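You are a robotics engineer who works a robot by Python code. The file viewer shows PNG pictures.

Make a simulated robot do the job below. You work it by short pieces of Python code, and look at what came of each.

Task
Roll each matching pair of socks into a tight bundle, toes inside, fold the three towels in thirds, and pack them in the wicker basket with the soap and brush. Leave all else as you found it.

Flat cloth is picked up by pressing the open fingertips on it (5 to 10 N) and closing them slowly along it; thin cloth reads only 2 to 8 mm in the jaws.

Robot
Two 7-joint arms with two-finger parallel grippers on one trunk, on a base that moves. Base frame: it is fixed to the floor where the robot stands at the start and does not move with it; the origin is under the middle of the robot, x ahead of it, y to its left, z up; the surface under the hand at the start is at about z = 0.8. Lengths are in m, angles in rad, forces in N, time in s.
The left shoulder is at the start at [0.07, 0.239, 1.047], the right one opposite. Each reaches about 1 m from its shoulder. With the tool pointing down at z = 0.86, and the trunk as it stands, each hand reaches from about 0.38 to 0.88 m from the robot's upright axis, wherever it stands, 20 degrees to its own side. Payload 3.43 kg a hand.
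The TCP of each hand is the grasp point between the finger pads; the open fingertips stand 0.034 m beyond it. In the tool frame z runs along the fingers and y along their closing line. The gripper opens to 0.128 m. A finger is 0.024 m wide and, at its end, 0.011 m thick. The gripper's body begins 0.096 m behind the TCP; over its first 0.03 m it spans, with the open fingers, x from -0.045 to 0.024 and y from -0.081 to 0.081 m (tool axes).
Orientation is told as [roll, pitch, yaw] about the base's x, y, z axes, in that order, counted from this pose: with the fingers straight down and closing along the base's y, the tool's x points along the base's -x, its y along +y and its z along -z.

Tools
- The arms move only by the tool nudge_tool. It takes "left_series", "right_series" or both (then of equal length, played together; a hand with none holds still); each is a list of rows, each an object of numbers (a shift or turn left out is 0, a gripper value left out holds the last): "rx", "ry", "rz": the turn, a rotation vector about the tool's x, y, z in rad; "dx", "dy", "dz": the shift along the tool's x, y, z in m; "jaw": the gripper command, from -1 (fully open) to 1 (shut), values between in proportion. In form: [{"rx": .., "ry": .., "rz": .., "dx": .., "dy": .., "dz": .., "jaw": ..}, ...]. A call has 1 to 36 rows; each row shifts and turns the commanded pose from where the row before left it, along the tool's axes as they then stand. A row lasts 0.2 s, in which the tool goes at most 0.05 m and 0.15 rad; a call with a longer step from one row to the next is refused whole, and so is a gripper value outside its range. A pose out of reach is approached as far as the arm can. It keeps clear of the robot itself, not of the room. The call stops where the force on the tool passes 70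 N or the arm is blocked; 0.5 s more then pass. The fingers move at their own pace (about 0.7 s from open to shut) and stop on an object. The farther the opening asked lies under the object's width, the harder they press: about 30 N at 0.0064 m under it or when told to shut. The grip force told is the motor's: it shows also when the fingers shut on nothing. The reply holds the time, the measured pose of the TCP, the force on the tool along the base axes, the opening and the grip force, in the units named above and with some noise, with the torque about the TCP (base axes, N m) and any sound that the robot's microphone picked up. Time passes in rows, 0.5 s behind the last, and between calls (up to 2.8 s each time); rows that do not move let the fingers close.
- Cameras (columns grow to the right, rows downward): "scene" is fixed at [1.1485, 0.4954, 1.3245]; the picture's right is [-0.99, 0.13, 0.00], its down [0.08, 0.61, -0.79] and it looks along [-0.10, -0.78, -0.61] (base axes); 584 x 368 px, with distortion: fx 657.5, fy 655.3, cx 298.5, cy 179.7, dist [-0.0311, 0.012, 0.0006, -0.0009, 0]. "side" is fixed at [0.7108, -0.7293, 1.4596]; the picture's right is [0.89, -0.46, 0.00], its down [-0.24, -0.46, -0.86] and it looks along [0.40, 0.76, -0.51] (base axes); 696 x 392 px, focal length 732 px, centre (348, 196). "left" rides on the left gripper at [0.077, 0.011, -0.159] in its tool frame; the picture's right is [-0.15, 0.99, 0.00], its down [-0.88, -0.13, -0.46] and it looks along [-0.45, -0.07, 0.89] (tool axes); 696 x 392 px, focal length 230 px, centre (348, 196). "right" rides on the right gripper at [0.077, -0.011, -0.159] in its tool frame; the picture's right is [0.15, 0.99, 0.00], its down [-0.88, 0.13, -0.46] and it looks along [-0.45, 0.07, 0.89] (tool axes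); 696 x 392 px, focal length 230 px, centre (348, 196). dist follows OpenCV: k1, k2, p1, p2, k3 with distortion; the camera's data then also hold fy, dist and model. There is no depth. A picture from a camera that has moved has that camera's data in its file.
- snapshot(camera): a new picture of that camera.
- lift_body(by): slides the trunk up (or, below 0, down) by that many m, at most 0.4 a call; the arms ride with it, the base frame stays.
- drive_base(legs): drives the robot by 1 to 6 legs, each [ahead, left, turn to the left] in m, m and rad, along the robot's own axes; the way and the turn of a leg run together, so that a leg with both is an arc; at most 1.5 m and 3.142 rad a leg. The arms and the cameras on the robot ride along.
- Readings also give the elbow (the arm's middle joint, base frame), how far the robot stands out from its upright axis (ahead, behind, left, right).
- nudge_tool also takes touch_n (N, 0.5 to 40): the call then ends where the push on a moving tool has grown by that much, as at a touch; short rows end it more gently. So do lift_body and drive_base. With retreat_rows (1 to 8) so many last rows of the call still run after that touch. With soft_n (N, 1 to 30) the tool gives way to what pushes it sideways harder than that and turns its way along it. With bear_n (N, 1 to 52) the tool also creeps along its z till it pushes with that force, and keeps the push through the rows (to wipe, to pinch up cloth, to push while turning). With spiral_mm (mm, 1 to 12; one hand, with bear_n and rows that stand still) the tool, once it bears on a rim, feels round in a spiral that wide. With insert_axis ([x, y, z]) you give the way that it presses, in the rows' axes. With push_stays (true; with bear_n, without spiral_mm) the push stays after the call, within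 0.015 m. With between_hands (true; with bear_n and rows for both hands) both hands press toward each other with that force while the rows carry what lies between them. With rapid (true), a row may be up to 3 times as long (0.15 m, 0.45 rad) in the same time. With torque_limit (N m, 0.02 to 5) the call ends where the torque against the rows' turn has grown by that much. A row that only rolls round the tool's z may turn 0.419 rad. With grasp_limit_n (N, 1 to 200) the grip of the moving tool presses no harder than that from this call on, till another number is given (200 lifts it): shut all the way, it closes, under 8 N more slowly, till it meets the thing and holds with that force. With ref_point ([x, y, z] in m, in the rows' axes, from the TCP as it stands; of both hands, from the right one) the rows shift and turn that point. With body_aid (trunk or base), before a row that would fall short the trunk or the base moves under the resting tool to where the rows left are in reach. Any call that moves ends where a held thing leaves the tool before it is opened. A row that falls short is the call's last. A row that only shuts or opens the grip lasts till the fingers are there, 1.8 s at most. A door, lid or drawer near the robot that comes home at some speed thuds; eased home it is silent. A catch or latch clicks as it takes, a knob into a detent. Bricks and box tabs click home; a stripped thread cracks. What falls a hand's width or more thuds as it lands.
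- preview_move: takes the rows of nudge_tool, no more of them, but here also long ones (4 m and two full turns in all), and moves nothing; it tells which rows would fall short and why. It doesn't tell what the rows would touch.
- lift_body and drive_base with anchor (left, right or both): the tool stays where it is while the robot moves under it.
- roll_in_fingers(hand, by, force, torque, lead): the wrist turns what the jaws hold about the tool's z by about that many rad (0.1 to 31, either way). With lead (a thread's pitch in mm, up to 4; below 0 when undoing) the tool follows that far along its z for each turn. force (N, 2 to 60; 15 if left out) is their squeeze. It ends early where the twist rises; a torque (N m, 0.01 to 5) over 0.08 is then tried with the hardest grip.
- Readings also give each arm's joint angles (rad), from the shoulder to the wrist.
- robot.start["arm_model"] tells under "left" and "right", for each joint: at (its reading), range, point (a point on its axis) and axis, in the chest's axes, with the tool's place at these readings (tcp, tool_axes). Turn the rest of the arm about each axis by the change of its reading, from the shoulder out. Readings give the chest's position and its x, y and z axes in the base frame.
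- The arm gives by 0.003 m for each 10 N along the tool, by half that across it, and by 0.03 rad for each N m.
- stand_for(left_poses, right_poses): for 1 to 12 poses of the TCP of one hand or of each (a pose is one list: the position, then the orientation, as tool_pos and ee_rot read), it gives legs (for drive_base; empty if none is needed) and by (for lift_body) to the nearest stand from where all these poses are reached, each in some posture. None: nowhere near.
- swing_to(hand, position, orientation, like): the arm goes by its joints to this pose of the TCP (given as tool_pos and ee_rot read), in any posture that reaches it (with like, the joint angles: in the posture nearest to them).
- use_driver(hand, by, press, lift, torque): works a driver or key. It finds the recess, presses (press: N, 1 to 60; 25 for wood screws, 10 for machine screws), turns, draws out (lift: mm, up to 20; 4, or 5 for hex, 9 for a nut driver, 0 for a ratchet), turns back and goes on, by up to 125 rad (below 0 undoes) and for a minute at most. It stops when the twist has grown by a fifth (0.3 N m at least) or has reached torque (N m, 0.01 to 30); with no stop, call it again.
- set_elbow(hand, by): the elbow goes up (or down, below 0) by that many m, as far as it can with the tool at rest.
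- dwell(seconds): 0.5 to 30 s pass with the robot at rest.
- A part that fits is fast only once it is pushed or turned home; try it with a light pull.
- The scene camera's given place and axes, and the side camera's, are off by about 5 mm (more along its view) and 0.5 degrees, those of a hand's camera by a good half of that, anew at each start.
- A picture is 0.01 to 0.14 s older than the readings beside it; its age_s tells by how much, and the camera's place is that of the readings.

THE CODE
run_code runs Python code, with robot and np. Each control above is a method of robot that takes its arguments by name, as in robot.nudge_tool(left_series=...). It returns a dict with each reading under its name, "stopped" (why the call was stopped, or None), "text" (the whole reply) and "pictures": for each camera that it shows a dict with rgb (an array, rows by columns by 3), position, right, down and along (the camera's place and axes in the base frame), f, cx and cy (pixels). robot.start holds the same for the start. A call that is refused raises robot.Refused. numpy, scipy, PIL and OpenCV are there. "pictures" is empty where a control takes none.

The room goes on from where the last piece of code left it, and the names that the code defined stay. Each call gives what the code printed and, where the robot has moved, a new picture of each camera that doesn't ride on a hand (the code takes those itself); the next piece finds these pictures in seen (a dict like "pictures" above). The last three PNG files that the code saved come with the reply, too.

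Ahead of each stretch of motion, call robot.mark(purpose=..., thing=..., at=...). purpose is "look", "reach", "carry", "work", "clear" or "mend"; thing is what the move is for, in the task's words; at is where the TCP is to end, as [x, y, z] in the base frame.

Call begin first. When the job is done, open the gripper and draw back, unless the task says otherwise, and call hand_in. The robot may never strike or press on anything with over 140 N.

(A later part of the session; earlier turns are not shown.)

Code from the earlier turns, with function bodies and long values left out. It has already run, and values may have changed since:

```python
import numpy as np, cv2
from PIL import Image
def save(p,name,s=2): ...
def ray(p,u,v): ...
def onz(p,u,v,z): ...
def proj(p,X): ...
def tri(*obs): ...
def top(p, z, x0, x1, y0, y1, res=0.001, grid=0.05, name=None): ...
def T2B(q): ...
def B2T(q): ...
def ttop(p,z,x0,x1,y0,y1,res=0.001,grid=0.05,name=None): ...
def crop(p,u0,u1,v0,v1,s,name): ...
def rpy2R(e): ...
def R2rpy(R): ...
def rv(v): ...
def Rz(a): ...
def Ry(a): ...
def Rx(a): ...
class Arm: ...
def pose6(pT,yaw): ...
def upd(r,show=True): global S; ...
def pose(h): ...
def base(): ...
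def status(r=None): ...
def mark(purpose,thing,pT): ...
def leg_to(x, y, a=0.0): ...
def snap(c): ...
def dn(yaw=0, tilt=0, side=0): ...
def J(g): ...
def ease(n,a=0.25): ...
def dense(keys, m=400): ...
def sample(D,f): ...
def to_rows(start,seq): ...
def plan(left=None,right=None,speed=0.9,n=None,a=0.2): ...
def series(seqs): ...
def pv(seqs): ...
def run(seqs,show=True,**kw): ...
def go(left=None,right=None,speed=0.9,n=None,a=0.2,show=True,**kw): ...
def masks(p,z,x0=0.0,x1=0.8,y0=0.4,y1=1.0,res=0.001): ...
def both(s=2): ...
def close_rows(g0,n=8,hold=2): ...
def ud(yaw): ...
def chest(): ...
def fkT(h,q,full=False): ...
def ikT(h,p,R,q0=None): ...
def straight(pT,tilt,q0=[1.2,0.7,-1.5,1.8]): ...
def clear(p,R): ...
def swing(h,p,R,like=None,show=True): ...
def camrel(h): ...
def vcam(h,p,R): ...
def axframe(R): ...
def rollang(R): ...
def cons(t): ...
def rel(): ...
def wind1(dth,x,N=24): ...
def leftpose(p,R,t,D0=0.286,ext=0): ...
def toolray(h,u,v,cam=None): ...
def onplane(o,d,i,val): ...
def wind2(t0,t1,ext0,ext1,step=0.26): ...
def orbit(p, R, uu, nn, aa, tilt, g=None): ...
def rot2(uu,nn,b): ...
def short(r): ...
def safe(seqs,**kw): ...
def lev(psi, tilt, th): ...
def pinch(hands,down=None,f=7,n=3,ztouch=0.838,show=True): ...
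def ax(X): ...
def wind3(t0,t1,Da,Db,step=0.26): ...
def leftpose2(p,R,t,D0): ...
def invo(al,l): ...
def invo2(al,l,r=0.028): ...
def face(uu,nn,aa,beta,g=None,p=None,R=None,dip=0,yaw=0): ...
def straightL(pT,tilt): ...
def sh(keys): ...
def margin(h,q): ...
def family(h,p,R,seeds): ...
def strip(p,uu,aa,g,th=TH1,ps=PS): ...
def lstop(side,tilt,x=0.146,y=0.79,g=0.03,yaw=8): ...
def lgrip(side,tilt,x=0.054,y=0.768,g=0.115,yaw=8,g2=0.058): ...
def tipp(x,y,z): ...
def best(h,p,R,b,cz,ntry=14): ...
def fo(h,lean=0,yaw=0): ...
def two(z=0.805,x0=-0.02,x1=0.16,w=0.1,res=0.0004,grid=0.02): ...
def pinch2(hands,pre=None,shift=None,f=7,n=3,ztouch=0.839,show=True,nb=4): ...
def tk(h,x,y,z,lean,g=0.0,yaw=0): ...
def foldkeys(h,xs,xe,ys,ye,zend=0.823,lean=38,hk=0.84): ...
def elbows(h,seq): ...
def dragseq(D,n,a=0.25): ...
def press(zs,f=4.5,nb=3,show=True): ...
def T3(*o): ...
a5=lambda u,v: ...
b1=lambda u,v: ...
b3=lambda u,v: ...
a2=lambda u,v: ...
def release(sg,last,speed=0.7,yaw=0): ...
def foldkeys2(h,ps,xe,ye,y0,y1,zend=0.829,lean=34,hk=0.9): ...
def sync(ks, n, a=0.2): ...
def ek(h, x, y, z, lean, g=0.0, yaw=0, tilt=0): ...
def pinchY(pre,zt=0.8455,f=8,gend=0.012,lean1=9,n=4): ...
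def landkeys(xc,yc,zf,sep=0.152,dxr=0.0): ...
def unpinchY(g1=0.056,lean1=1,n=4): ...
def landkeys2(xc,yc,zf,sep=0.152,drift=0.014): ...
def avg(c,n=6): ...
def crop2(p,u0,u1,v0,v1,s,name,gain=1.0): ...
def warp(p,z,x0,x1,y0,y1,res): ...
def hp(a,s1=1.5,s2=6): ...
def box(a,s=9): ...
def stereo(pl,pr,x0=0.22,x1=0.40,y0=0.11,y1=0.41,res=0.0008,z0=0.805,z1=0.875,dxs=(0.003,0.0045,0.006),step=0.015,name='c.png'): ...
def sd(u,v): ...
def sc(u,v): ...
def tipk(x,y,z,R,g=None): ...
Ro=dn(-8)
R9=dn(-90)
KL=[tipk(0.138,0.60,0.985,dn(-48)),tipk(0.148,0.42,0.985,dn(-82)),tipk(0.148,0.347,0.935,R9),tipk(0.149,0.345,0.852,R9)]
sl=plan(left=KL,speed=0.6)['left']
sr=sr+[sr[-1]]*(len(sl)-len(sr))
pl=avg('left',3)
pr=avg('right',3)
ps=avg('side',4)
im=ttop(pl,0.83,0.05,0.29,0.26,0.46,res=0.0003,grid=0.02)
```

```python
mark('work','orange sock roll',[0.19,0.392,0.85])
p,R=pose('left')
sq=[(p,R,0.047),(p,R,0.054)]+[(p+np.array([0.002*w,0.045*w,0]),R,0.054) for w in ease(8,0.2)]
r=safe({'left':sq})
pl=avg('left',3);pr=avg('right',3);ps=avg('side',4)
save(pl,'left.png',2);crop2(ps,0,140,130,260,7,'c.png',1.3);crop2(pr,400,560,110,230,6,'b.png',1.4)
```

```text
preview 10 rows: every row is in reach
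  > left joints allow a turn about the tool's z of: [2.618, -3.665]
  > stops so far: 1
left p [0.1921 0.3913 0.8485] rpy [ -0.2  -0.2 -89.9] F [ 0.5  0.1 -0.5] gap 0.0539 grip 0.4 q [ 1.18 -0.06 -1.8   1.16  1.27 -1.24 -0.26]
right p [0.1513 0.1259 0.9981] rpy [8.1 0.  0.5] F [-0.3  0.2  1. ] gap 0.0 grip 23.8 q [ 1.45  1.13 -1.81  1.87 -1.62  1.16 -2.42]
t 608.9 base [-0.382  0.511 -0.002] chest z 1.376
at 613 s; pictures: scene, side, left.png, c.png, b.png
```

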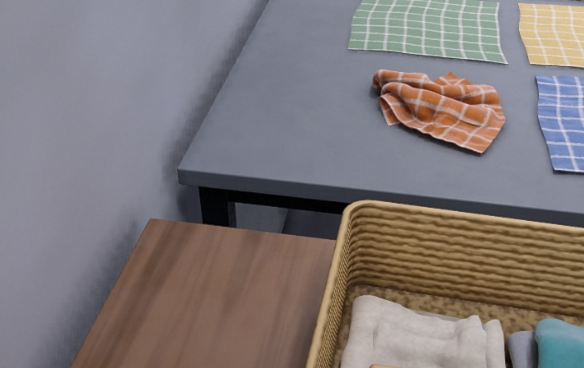

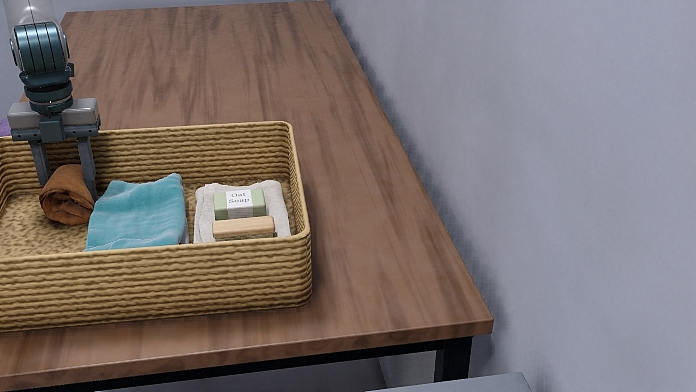

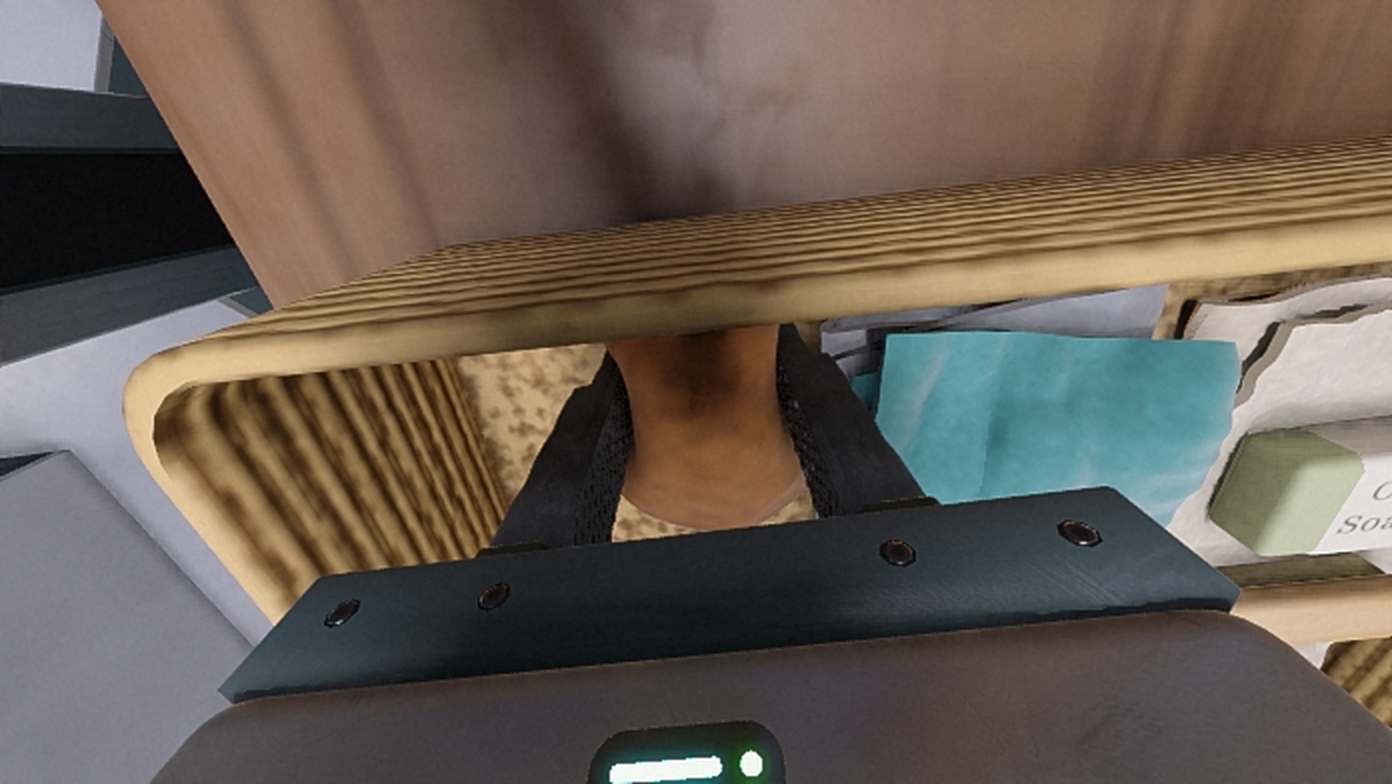

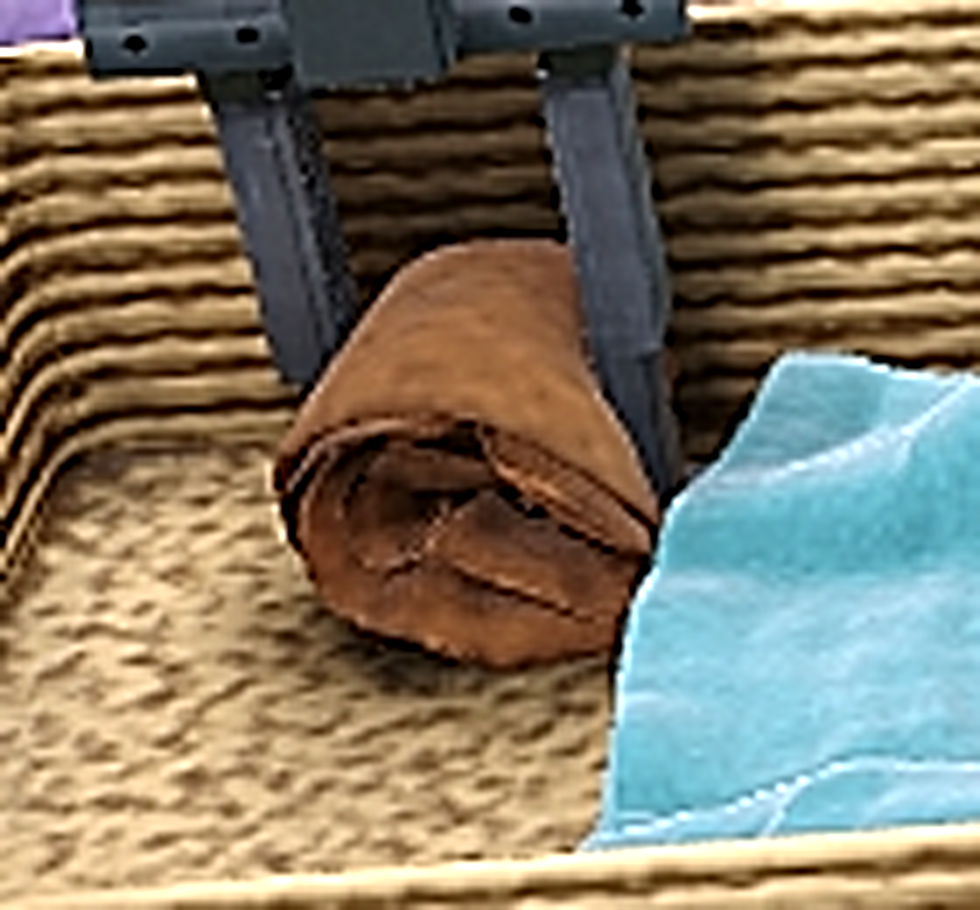

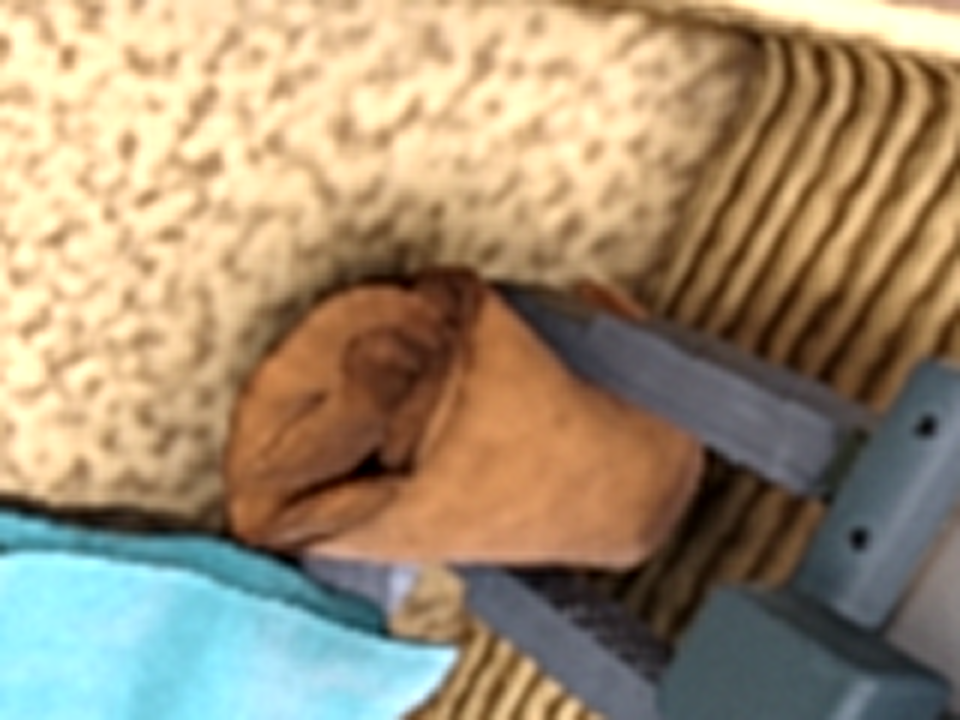

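```python
p,R=pose('left')
sq=[(p+np.array([0.001,0.004,0]),R,0.054),(p+np.array([0.002,0.007,0]),R,0.054),(p+np.array([0.001,0.007,0]),R,0.064),(p+np.array([-0.002,0.007,0]),R,0.076),(p+np.array([-0.002,0.007,0]),R,0.076)]
r=safe({'left':sq},show=False)
mark('clear','orange sock roll',[0.18,0.385,0.99])
r=safe(plan(left=[tipk(0.19,0.398,0.87,R9,0.078),tipk(0.183,0.385,0.915,R9,0.08),tipk(0.17,0.36,0.965,dn(-85),0.085)],speed=0.6))
pl=avg('left',5);pr=avg('right',3);ps=avg('side',4)
save(pl,'left.png',2);crop2(ps,0,140,130,260,7,'c.png',1.3)
im=ttop(pl,0.845,0.05,0.29,0.26,0.46,res=0.0003,grid=0.02);Image.fromarray(np.clip(im*1.3,0,255).astype(np.uint8)).save('top.png')
```

```text
preview 5 rows: every row is in reach
preview 7 rows: every row is in reach
  > left joints allow a turn about the tool's z of: [2.967, -3.316]
  > stops so far: 1
left p [0.1696 0.3604 0.9993] rpy [  0.2   0.  -85.2] F [ 0.6  0.7 -0.4] gap 0.0849 grip 0.1 q [ 1.38 -0.06 -1.7   1.41  1.39 -1.42  0.  ]
right p [0.1514 0.1257 0.9979] rpy [8.1 0.  0.5] F [-0.5  0.2  1.1] gap 0.0 grip 22.9 q [ 1.45  1.13 -1.81  1.87 -1.62  1.16 -2.42]
t 616.5 base [-0.382  0.511 -0.002] chest z 1.3758
at 616 s; pictures: scene, side, left.png, c.png, top.png
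```

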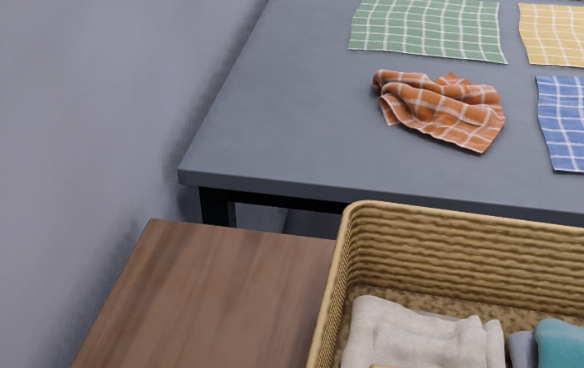

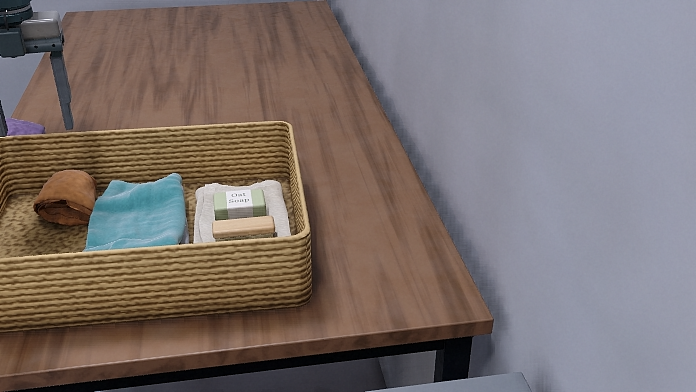

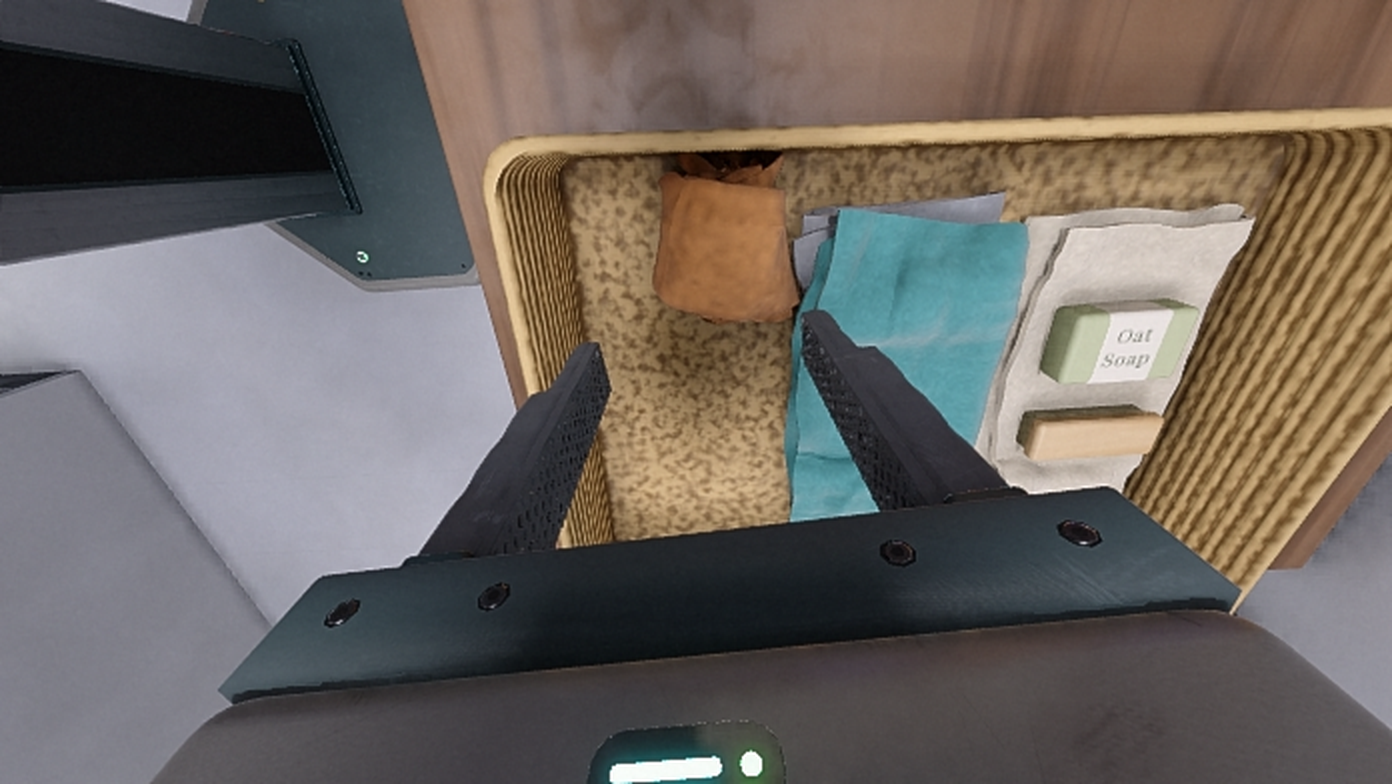

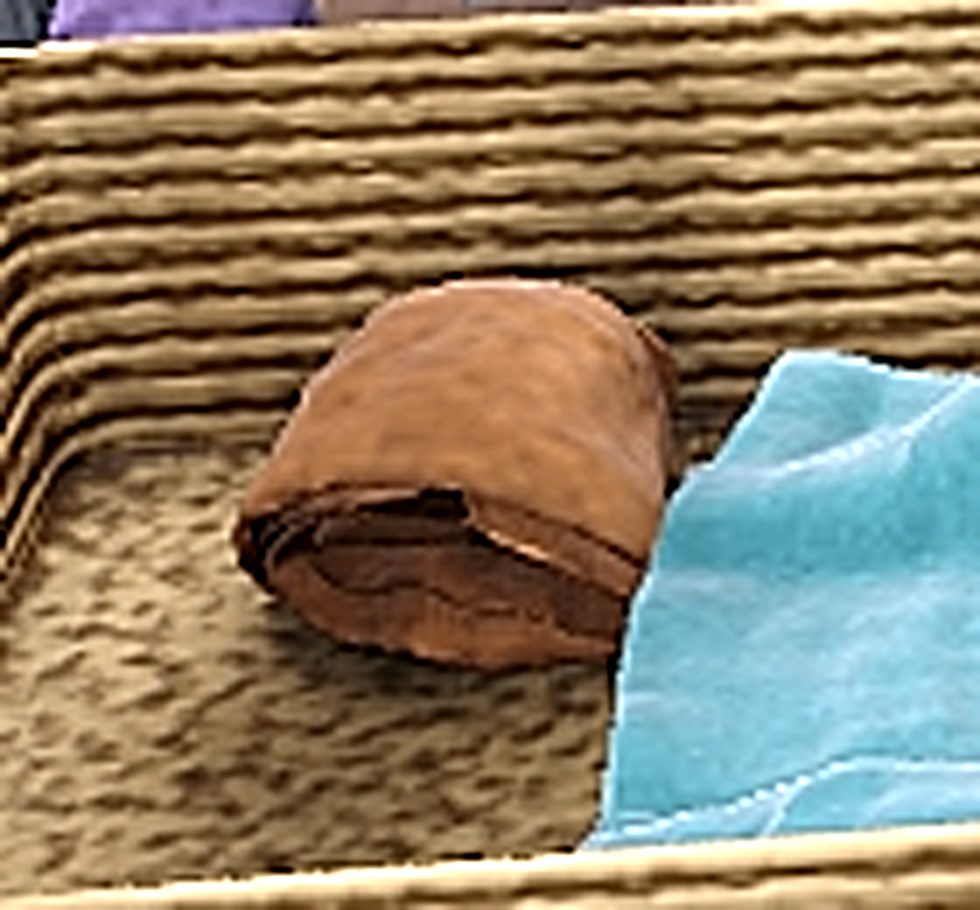

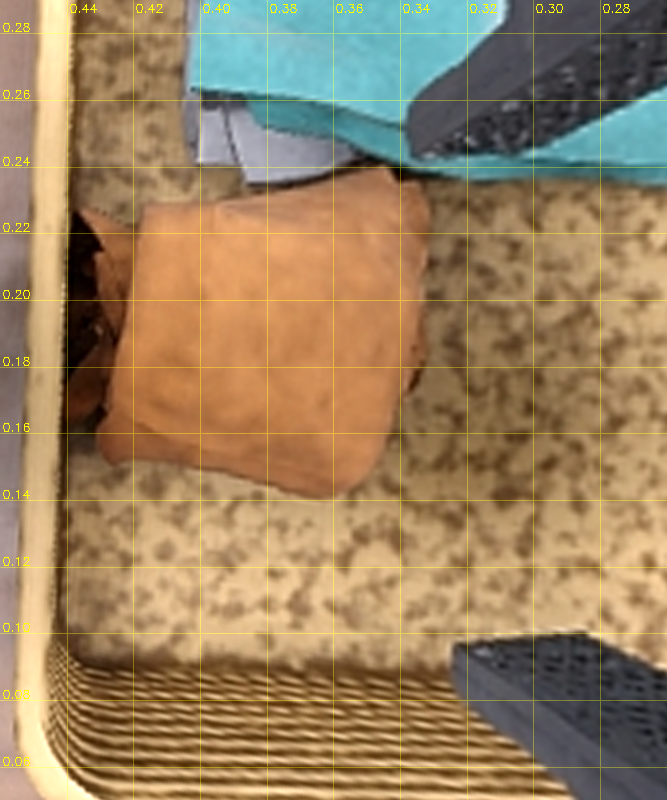

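```python
mark('reach','purple sock roll',[0.062,0.636,0.84])
r=safe(plan(left=[tipk(0.10,0.52,0.965,dn(-40),0.11),tipk(0.064,0.63,0.915,dn(0),0.128),tipk(0.062,0.636,0.885,dn(4),0.128)],speed=0.85))
pl=avg('left',4);save(pl,'left.png',2)
im=ttop(pl,0.825,-0.02,0.16,0.54,0.74,res=0.0003,grid=0.02);Image.fromarray(im).save('top.png')
```

```text
preview 16 rows: every row is in reach
  > left joints allow a turn about the tool's z of: [4.887, -1.745]
  > stops so far: 1
left p [0.0615 0.6362 0.9192] rpy [-0.2  0.3  4.1] F [ 0.5  0.3 -1. ] gap 0.1258 grip 0.1 q [ 1.13  0.61 -1.69  2.1   1.07 -1.44  1.61]
right p [0.1513 0.1259 0.998 ] rpy [8.1 0.  0.5] F [-0.3  0.   1.1] gap 0.0 grip 23.5 q [ 1.45  1.13 -1.81  1.87 -1.62  1.16 -2.42]
t 620.1 base [-0.382  0.511 -0.002] chest z 1.3768
at 620 s; pictures: scene, side, left.png, top.png
```

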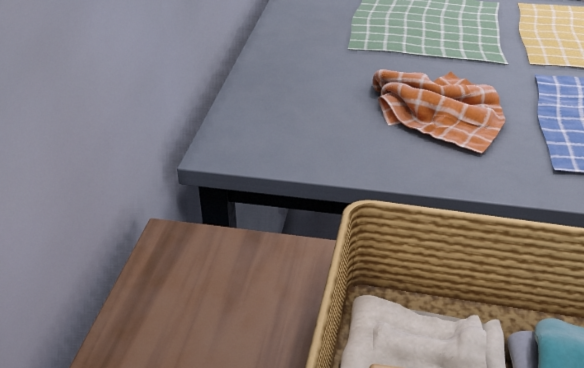

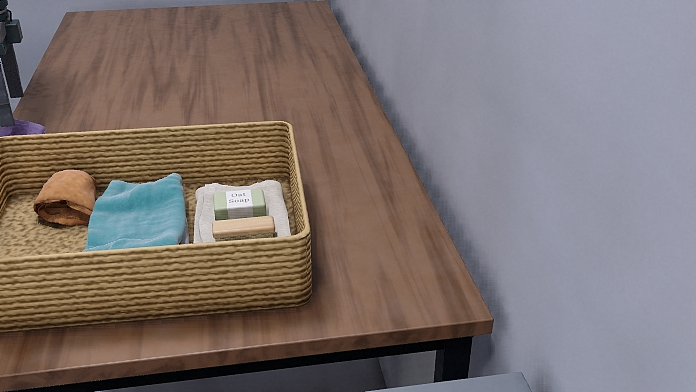

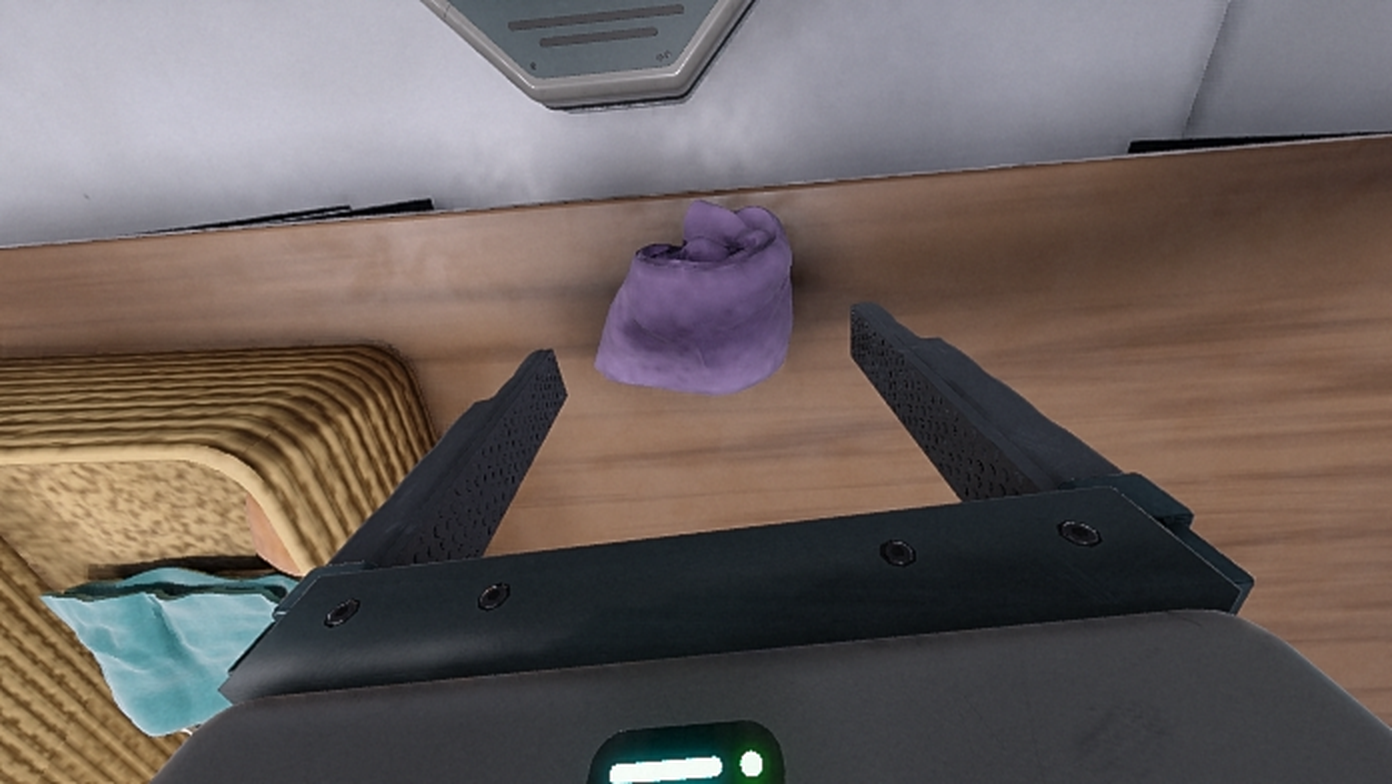

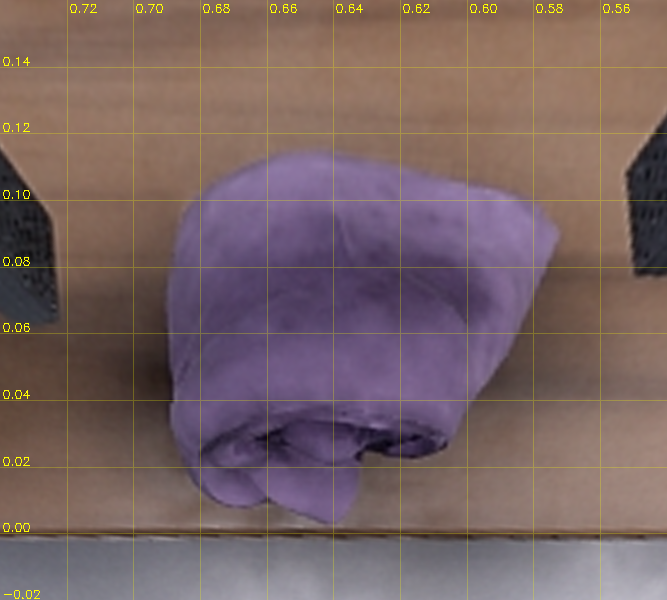

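```python
Ru=dn(-6)
r=safe(plan(left=[tipk(0.058,0.638,0.85,Ru,0.128),tipk(0.057,0.638,0.8045,Ru,0.126)],speed=0.7),show=False)
p,R=pose('left')
r=run({'left':[(p,R,g) for g in(0.105,0.085,0.066,0.05,0.04,0.037,0.037)]})
pl=avg('left',3);save(pl,'left.png',2)
```

```text
preview 4 rows: every row is in reach
  > left joints allow a turn about the tool's z of: [4.887, -2.618]
  > stops so far: 1
left p [0.0568 0.6381 0.8388] rpy [ 0.4  0.1 -6.2] F [ 0.7  1.  -0.3] gap 0.0359 grip 1.4 q [ 1.04  0.58 -1.78  1.96  0.95 -1.32  1.41]
right p [0.1514 0.1258 0.998 ] rpy [8.1 0.  0.5] F [-0.   0.4  1.2] gap 0.0 grip 23.4 q [ 1.45  1.13 -1.81  1.87 -1.62  1.16 -2.42]
t 624.4 base [-0.382  0.511 -0.002] chest z 1.3768
at 625 s; pictures: scene, side, left.png
```

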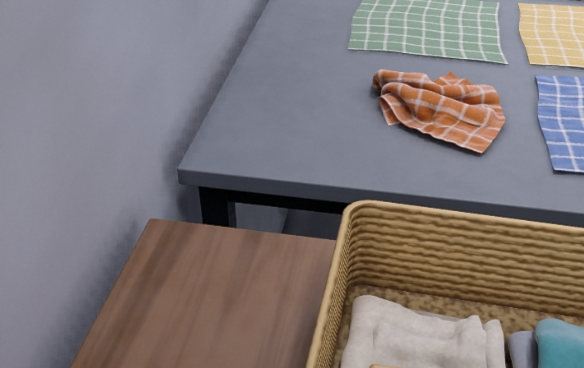

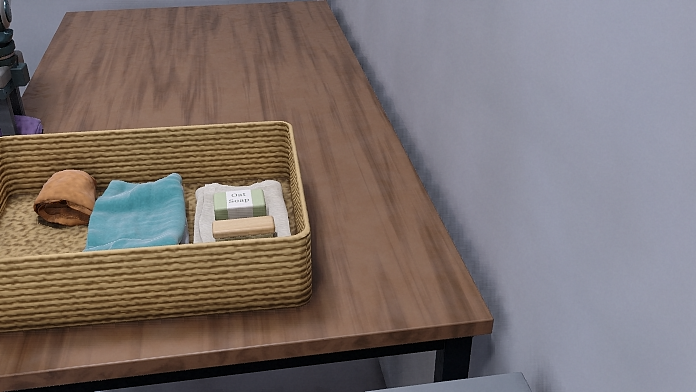

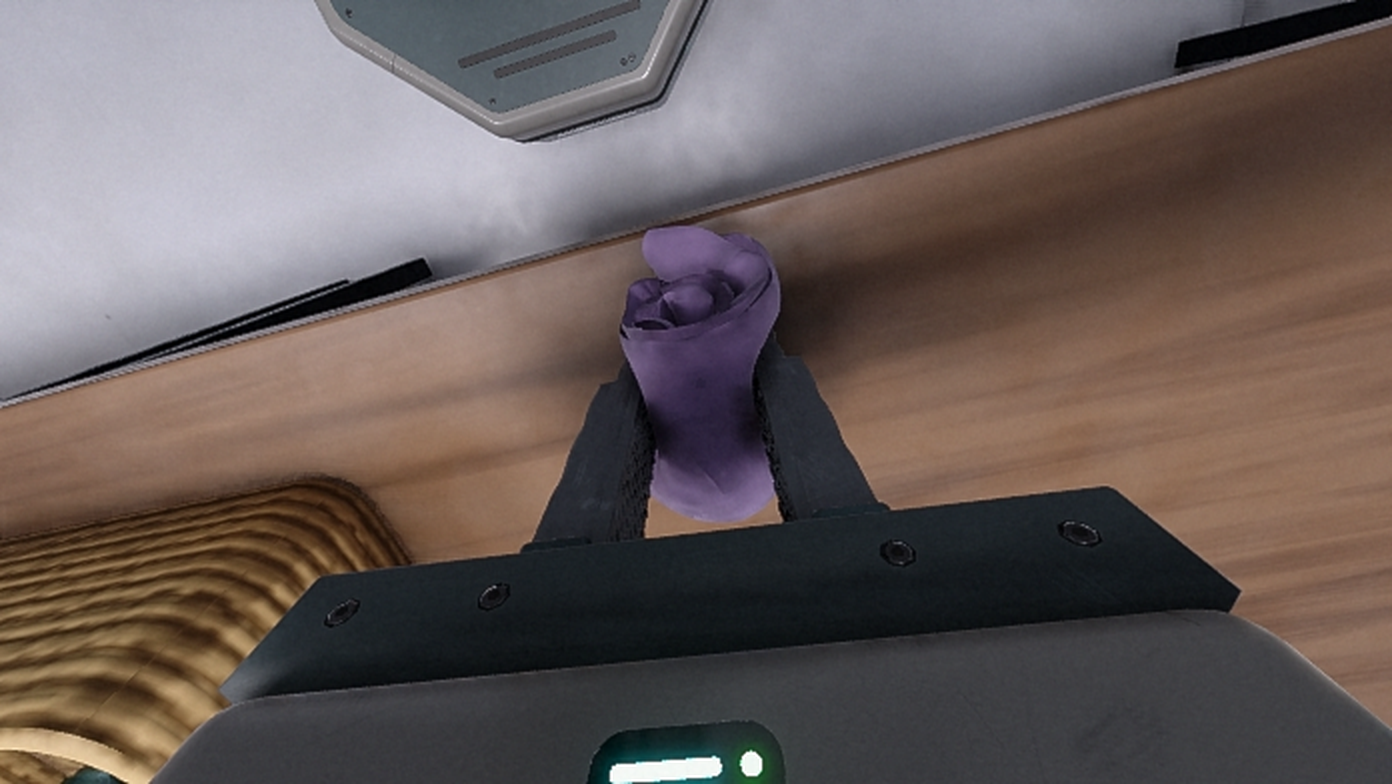

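```python
mark('carry','purple sock roll',[0.12,0.385,0.85])
r=safe(plan(left=[tipk(0.06,0.638,0.865,Ru),tipk(0.095,0.625,0.96,dn(-30)),tipk(0.13,0.56,1.0,dn(-72))],speed=0.55))
pl=avg('left',3);pr=avg('right',3);ps=avg('side',4)
save(pl,'left.png',2);save(pr,'right.png',2);crop2(ps,0,120,0,130,8,'c.png',1.3)
```

```text
preview 21 rows: every row is in reach
  > left joints allow a turn about the tool's z of: [3.316, -2.793]
  > stops so far: 1
left p [0.1296 0.5603 1.0337] rpy [  0.1  -0.5 -72. ] F [ 0.3  1.1 -0.7] gap 0.0354 grip 0.8 q [ 1.45  0.43 -1.71  1.96  1.38 -1.43  0.3 ]
right p [0.1513 0.1259 0.9981] rpy [8.1 0.  0.5] F [0.6 0.1 1.1] gap 0.0 grip 23.2 q [ 1.45  1.13 -1.81  1.87 -1.62  1.16 -2.42]
t 629.8 base [-0.382  0.511 -0.002] chest z 1.3764
at 631 s; pictures: scene, side, left.png, right.png, c.png
```

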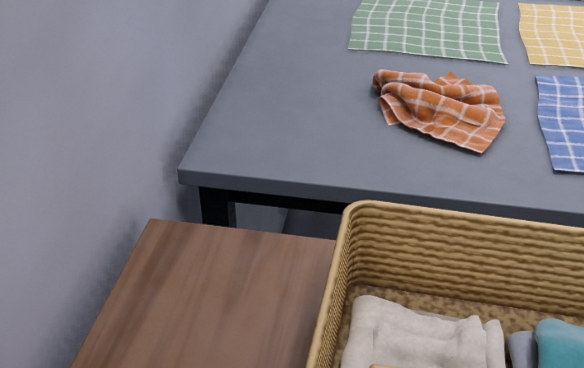

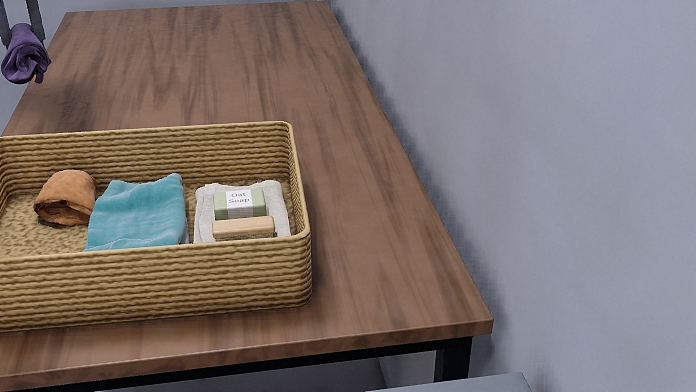

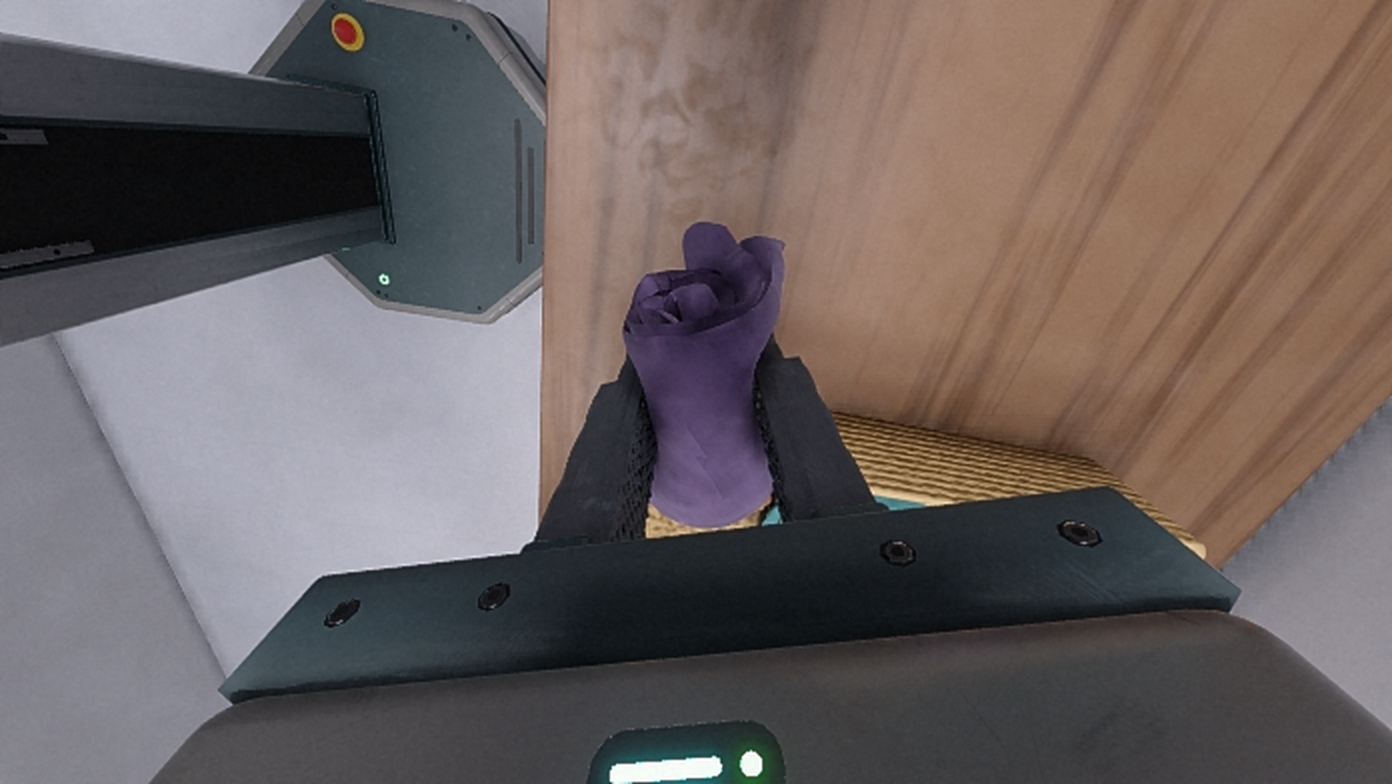

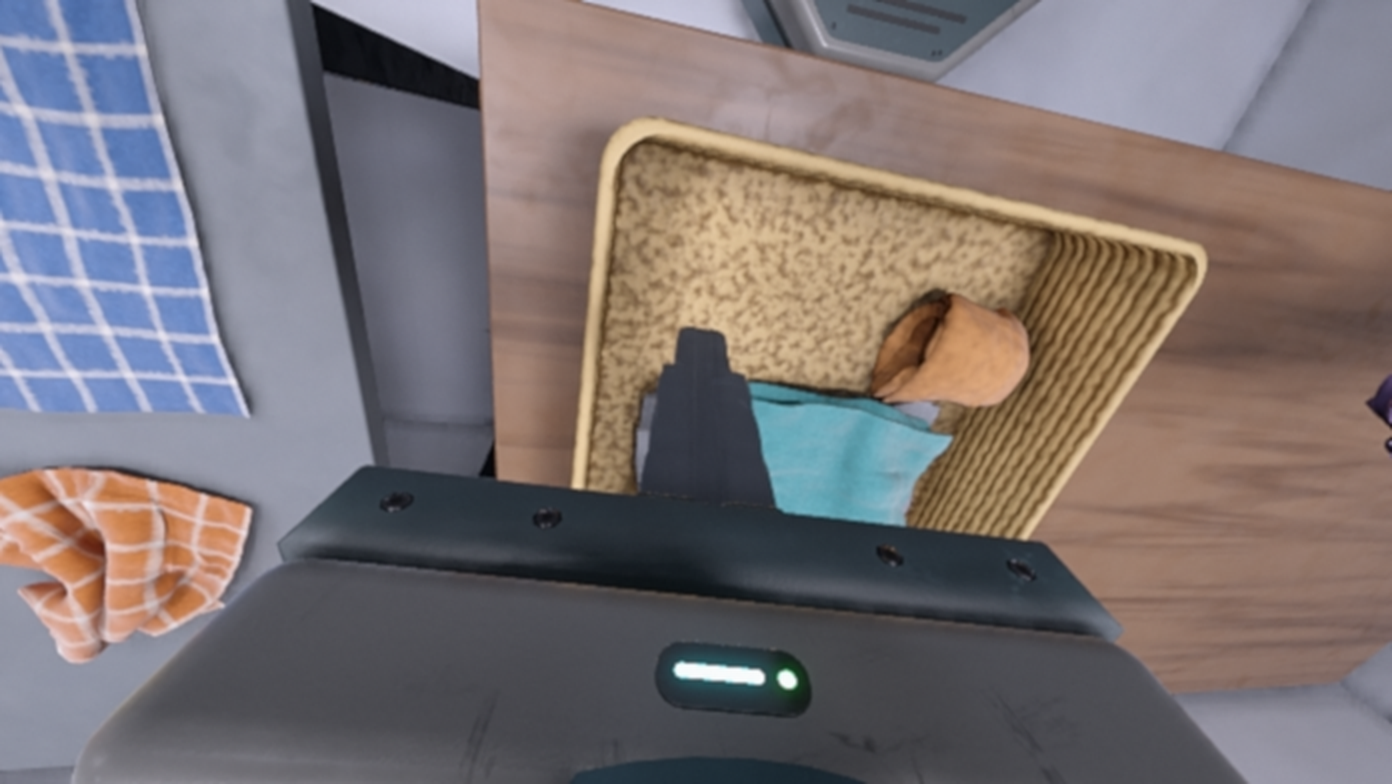

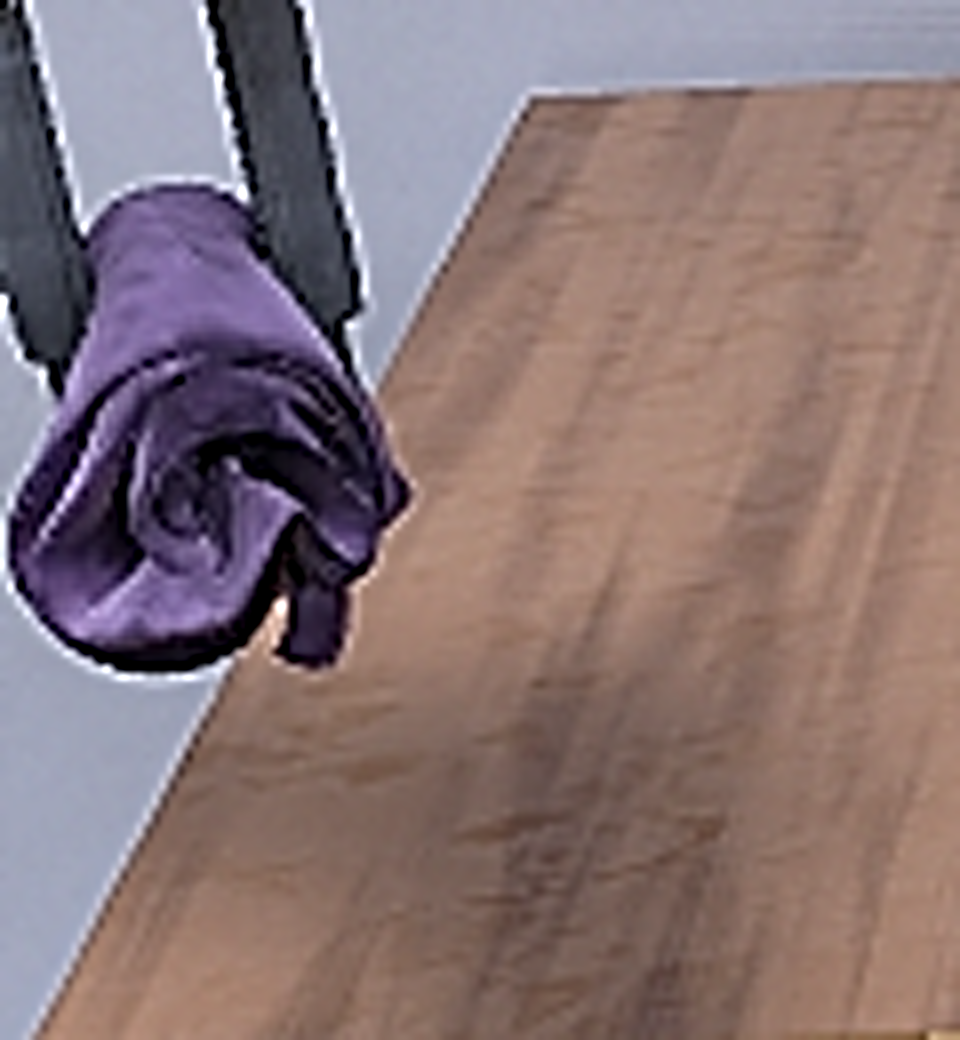

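```python
def lk(x,y,z,lean,g=None): return tipk(x,y,z,fo('left',lean),g)
r=safe(plan(left=[tipk(0.127,0.44,1.0,Rz(np.radians(3))@fo('left',6)),lk(0.121,0.378,0.95,13),lk(0.114,0.378,0.90,15),lk(0.112,0.378,0.868,15)],speed=0.55))
pl=avg('left',3);pr=avg('right',3);ps=avg('side',4)
save(pl,'left.png',2);crop2(ps,0,140,110,260,7,'c.png',1.3);crop2(pr,410,590,90,220,6,'b.png',1.4)
```

```text
preview 14 rows: every row is in reach
  > left joints allow a turn about the tool's z of: [2.618, -3.316]
  > stops so far: 1
left p [0.1207 0.3786 0.8998] rpy [-14.9   0.2 -89.9] F [ 1.   0.6 -0.4] gap 0.0354 grip 0.6 q [ 1.22 -0.06 -1.75  1.25  1.53 -1.38 -0.24]
right p [0.1513 0.1258 0.9981] rpy [8.1 0.  0.5] F [-0.1  0.2  1. ] gap 0.0 grip 23.9 q [ 1.45  1.13 -1.81  1.87 -1.62  1.16 -2.42]
t 633.9 base [-0.382  0.511 -0.002] chest z 1.3756
at 634 s; pictures: scene, side, left.png, c.png, b.png
```

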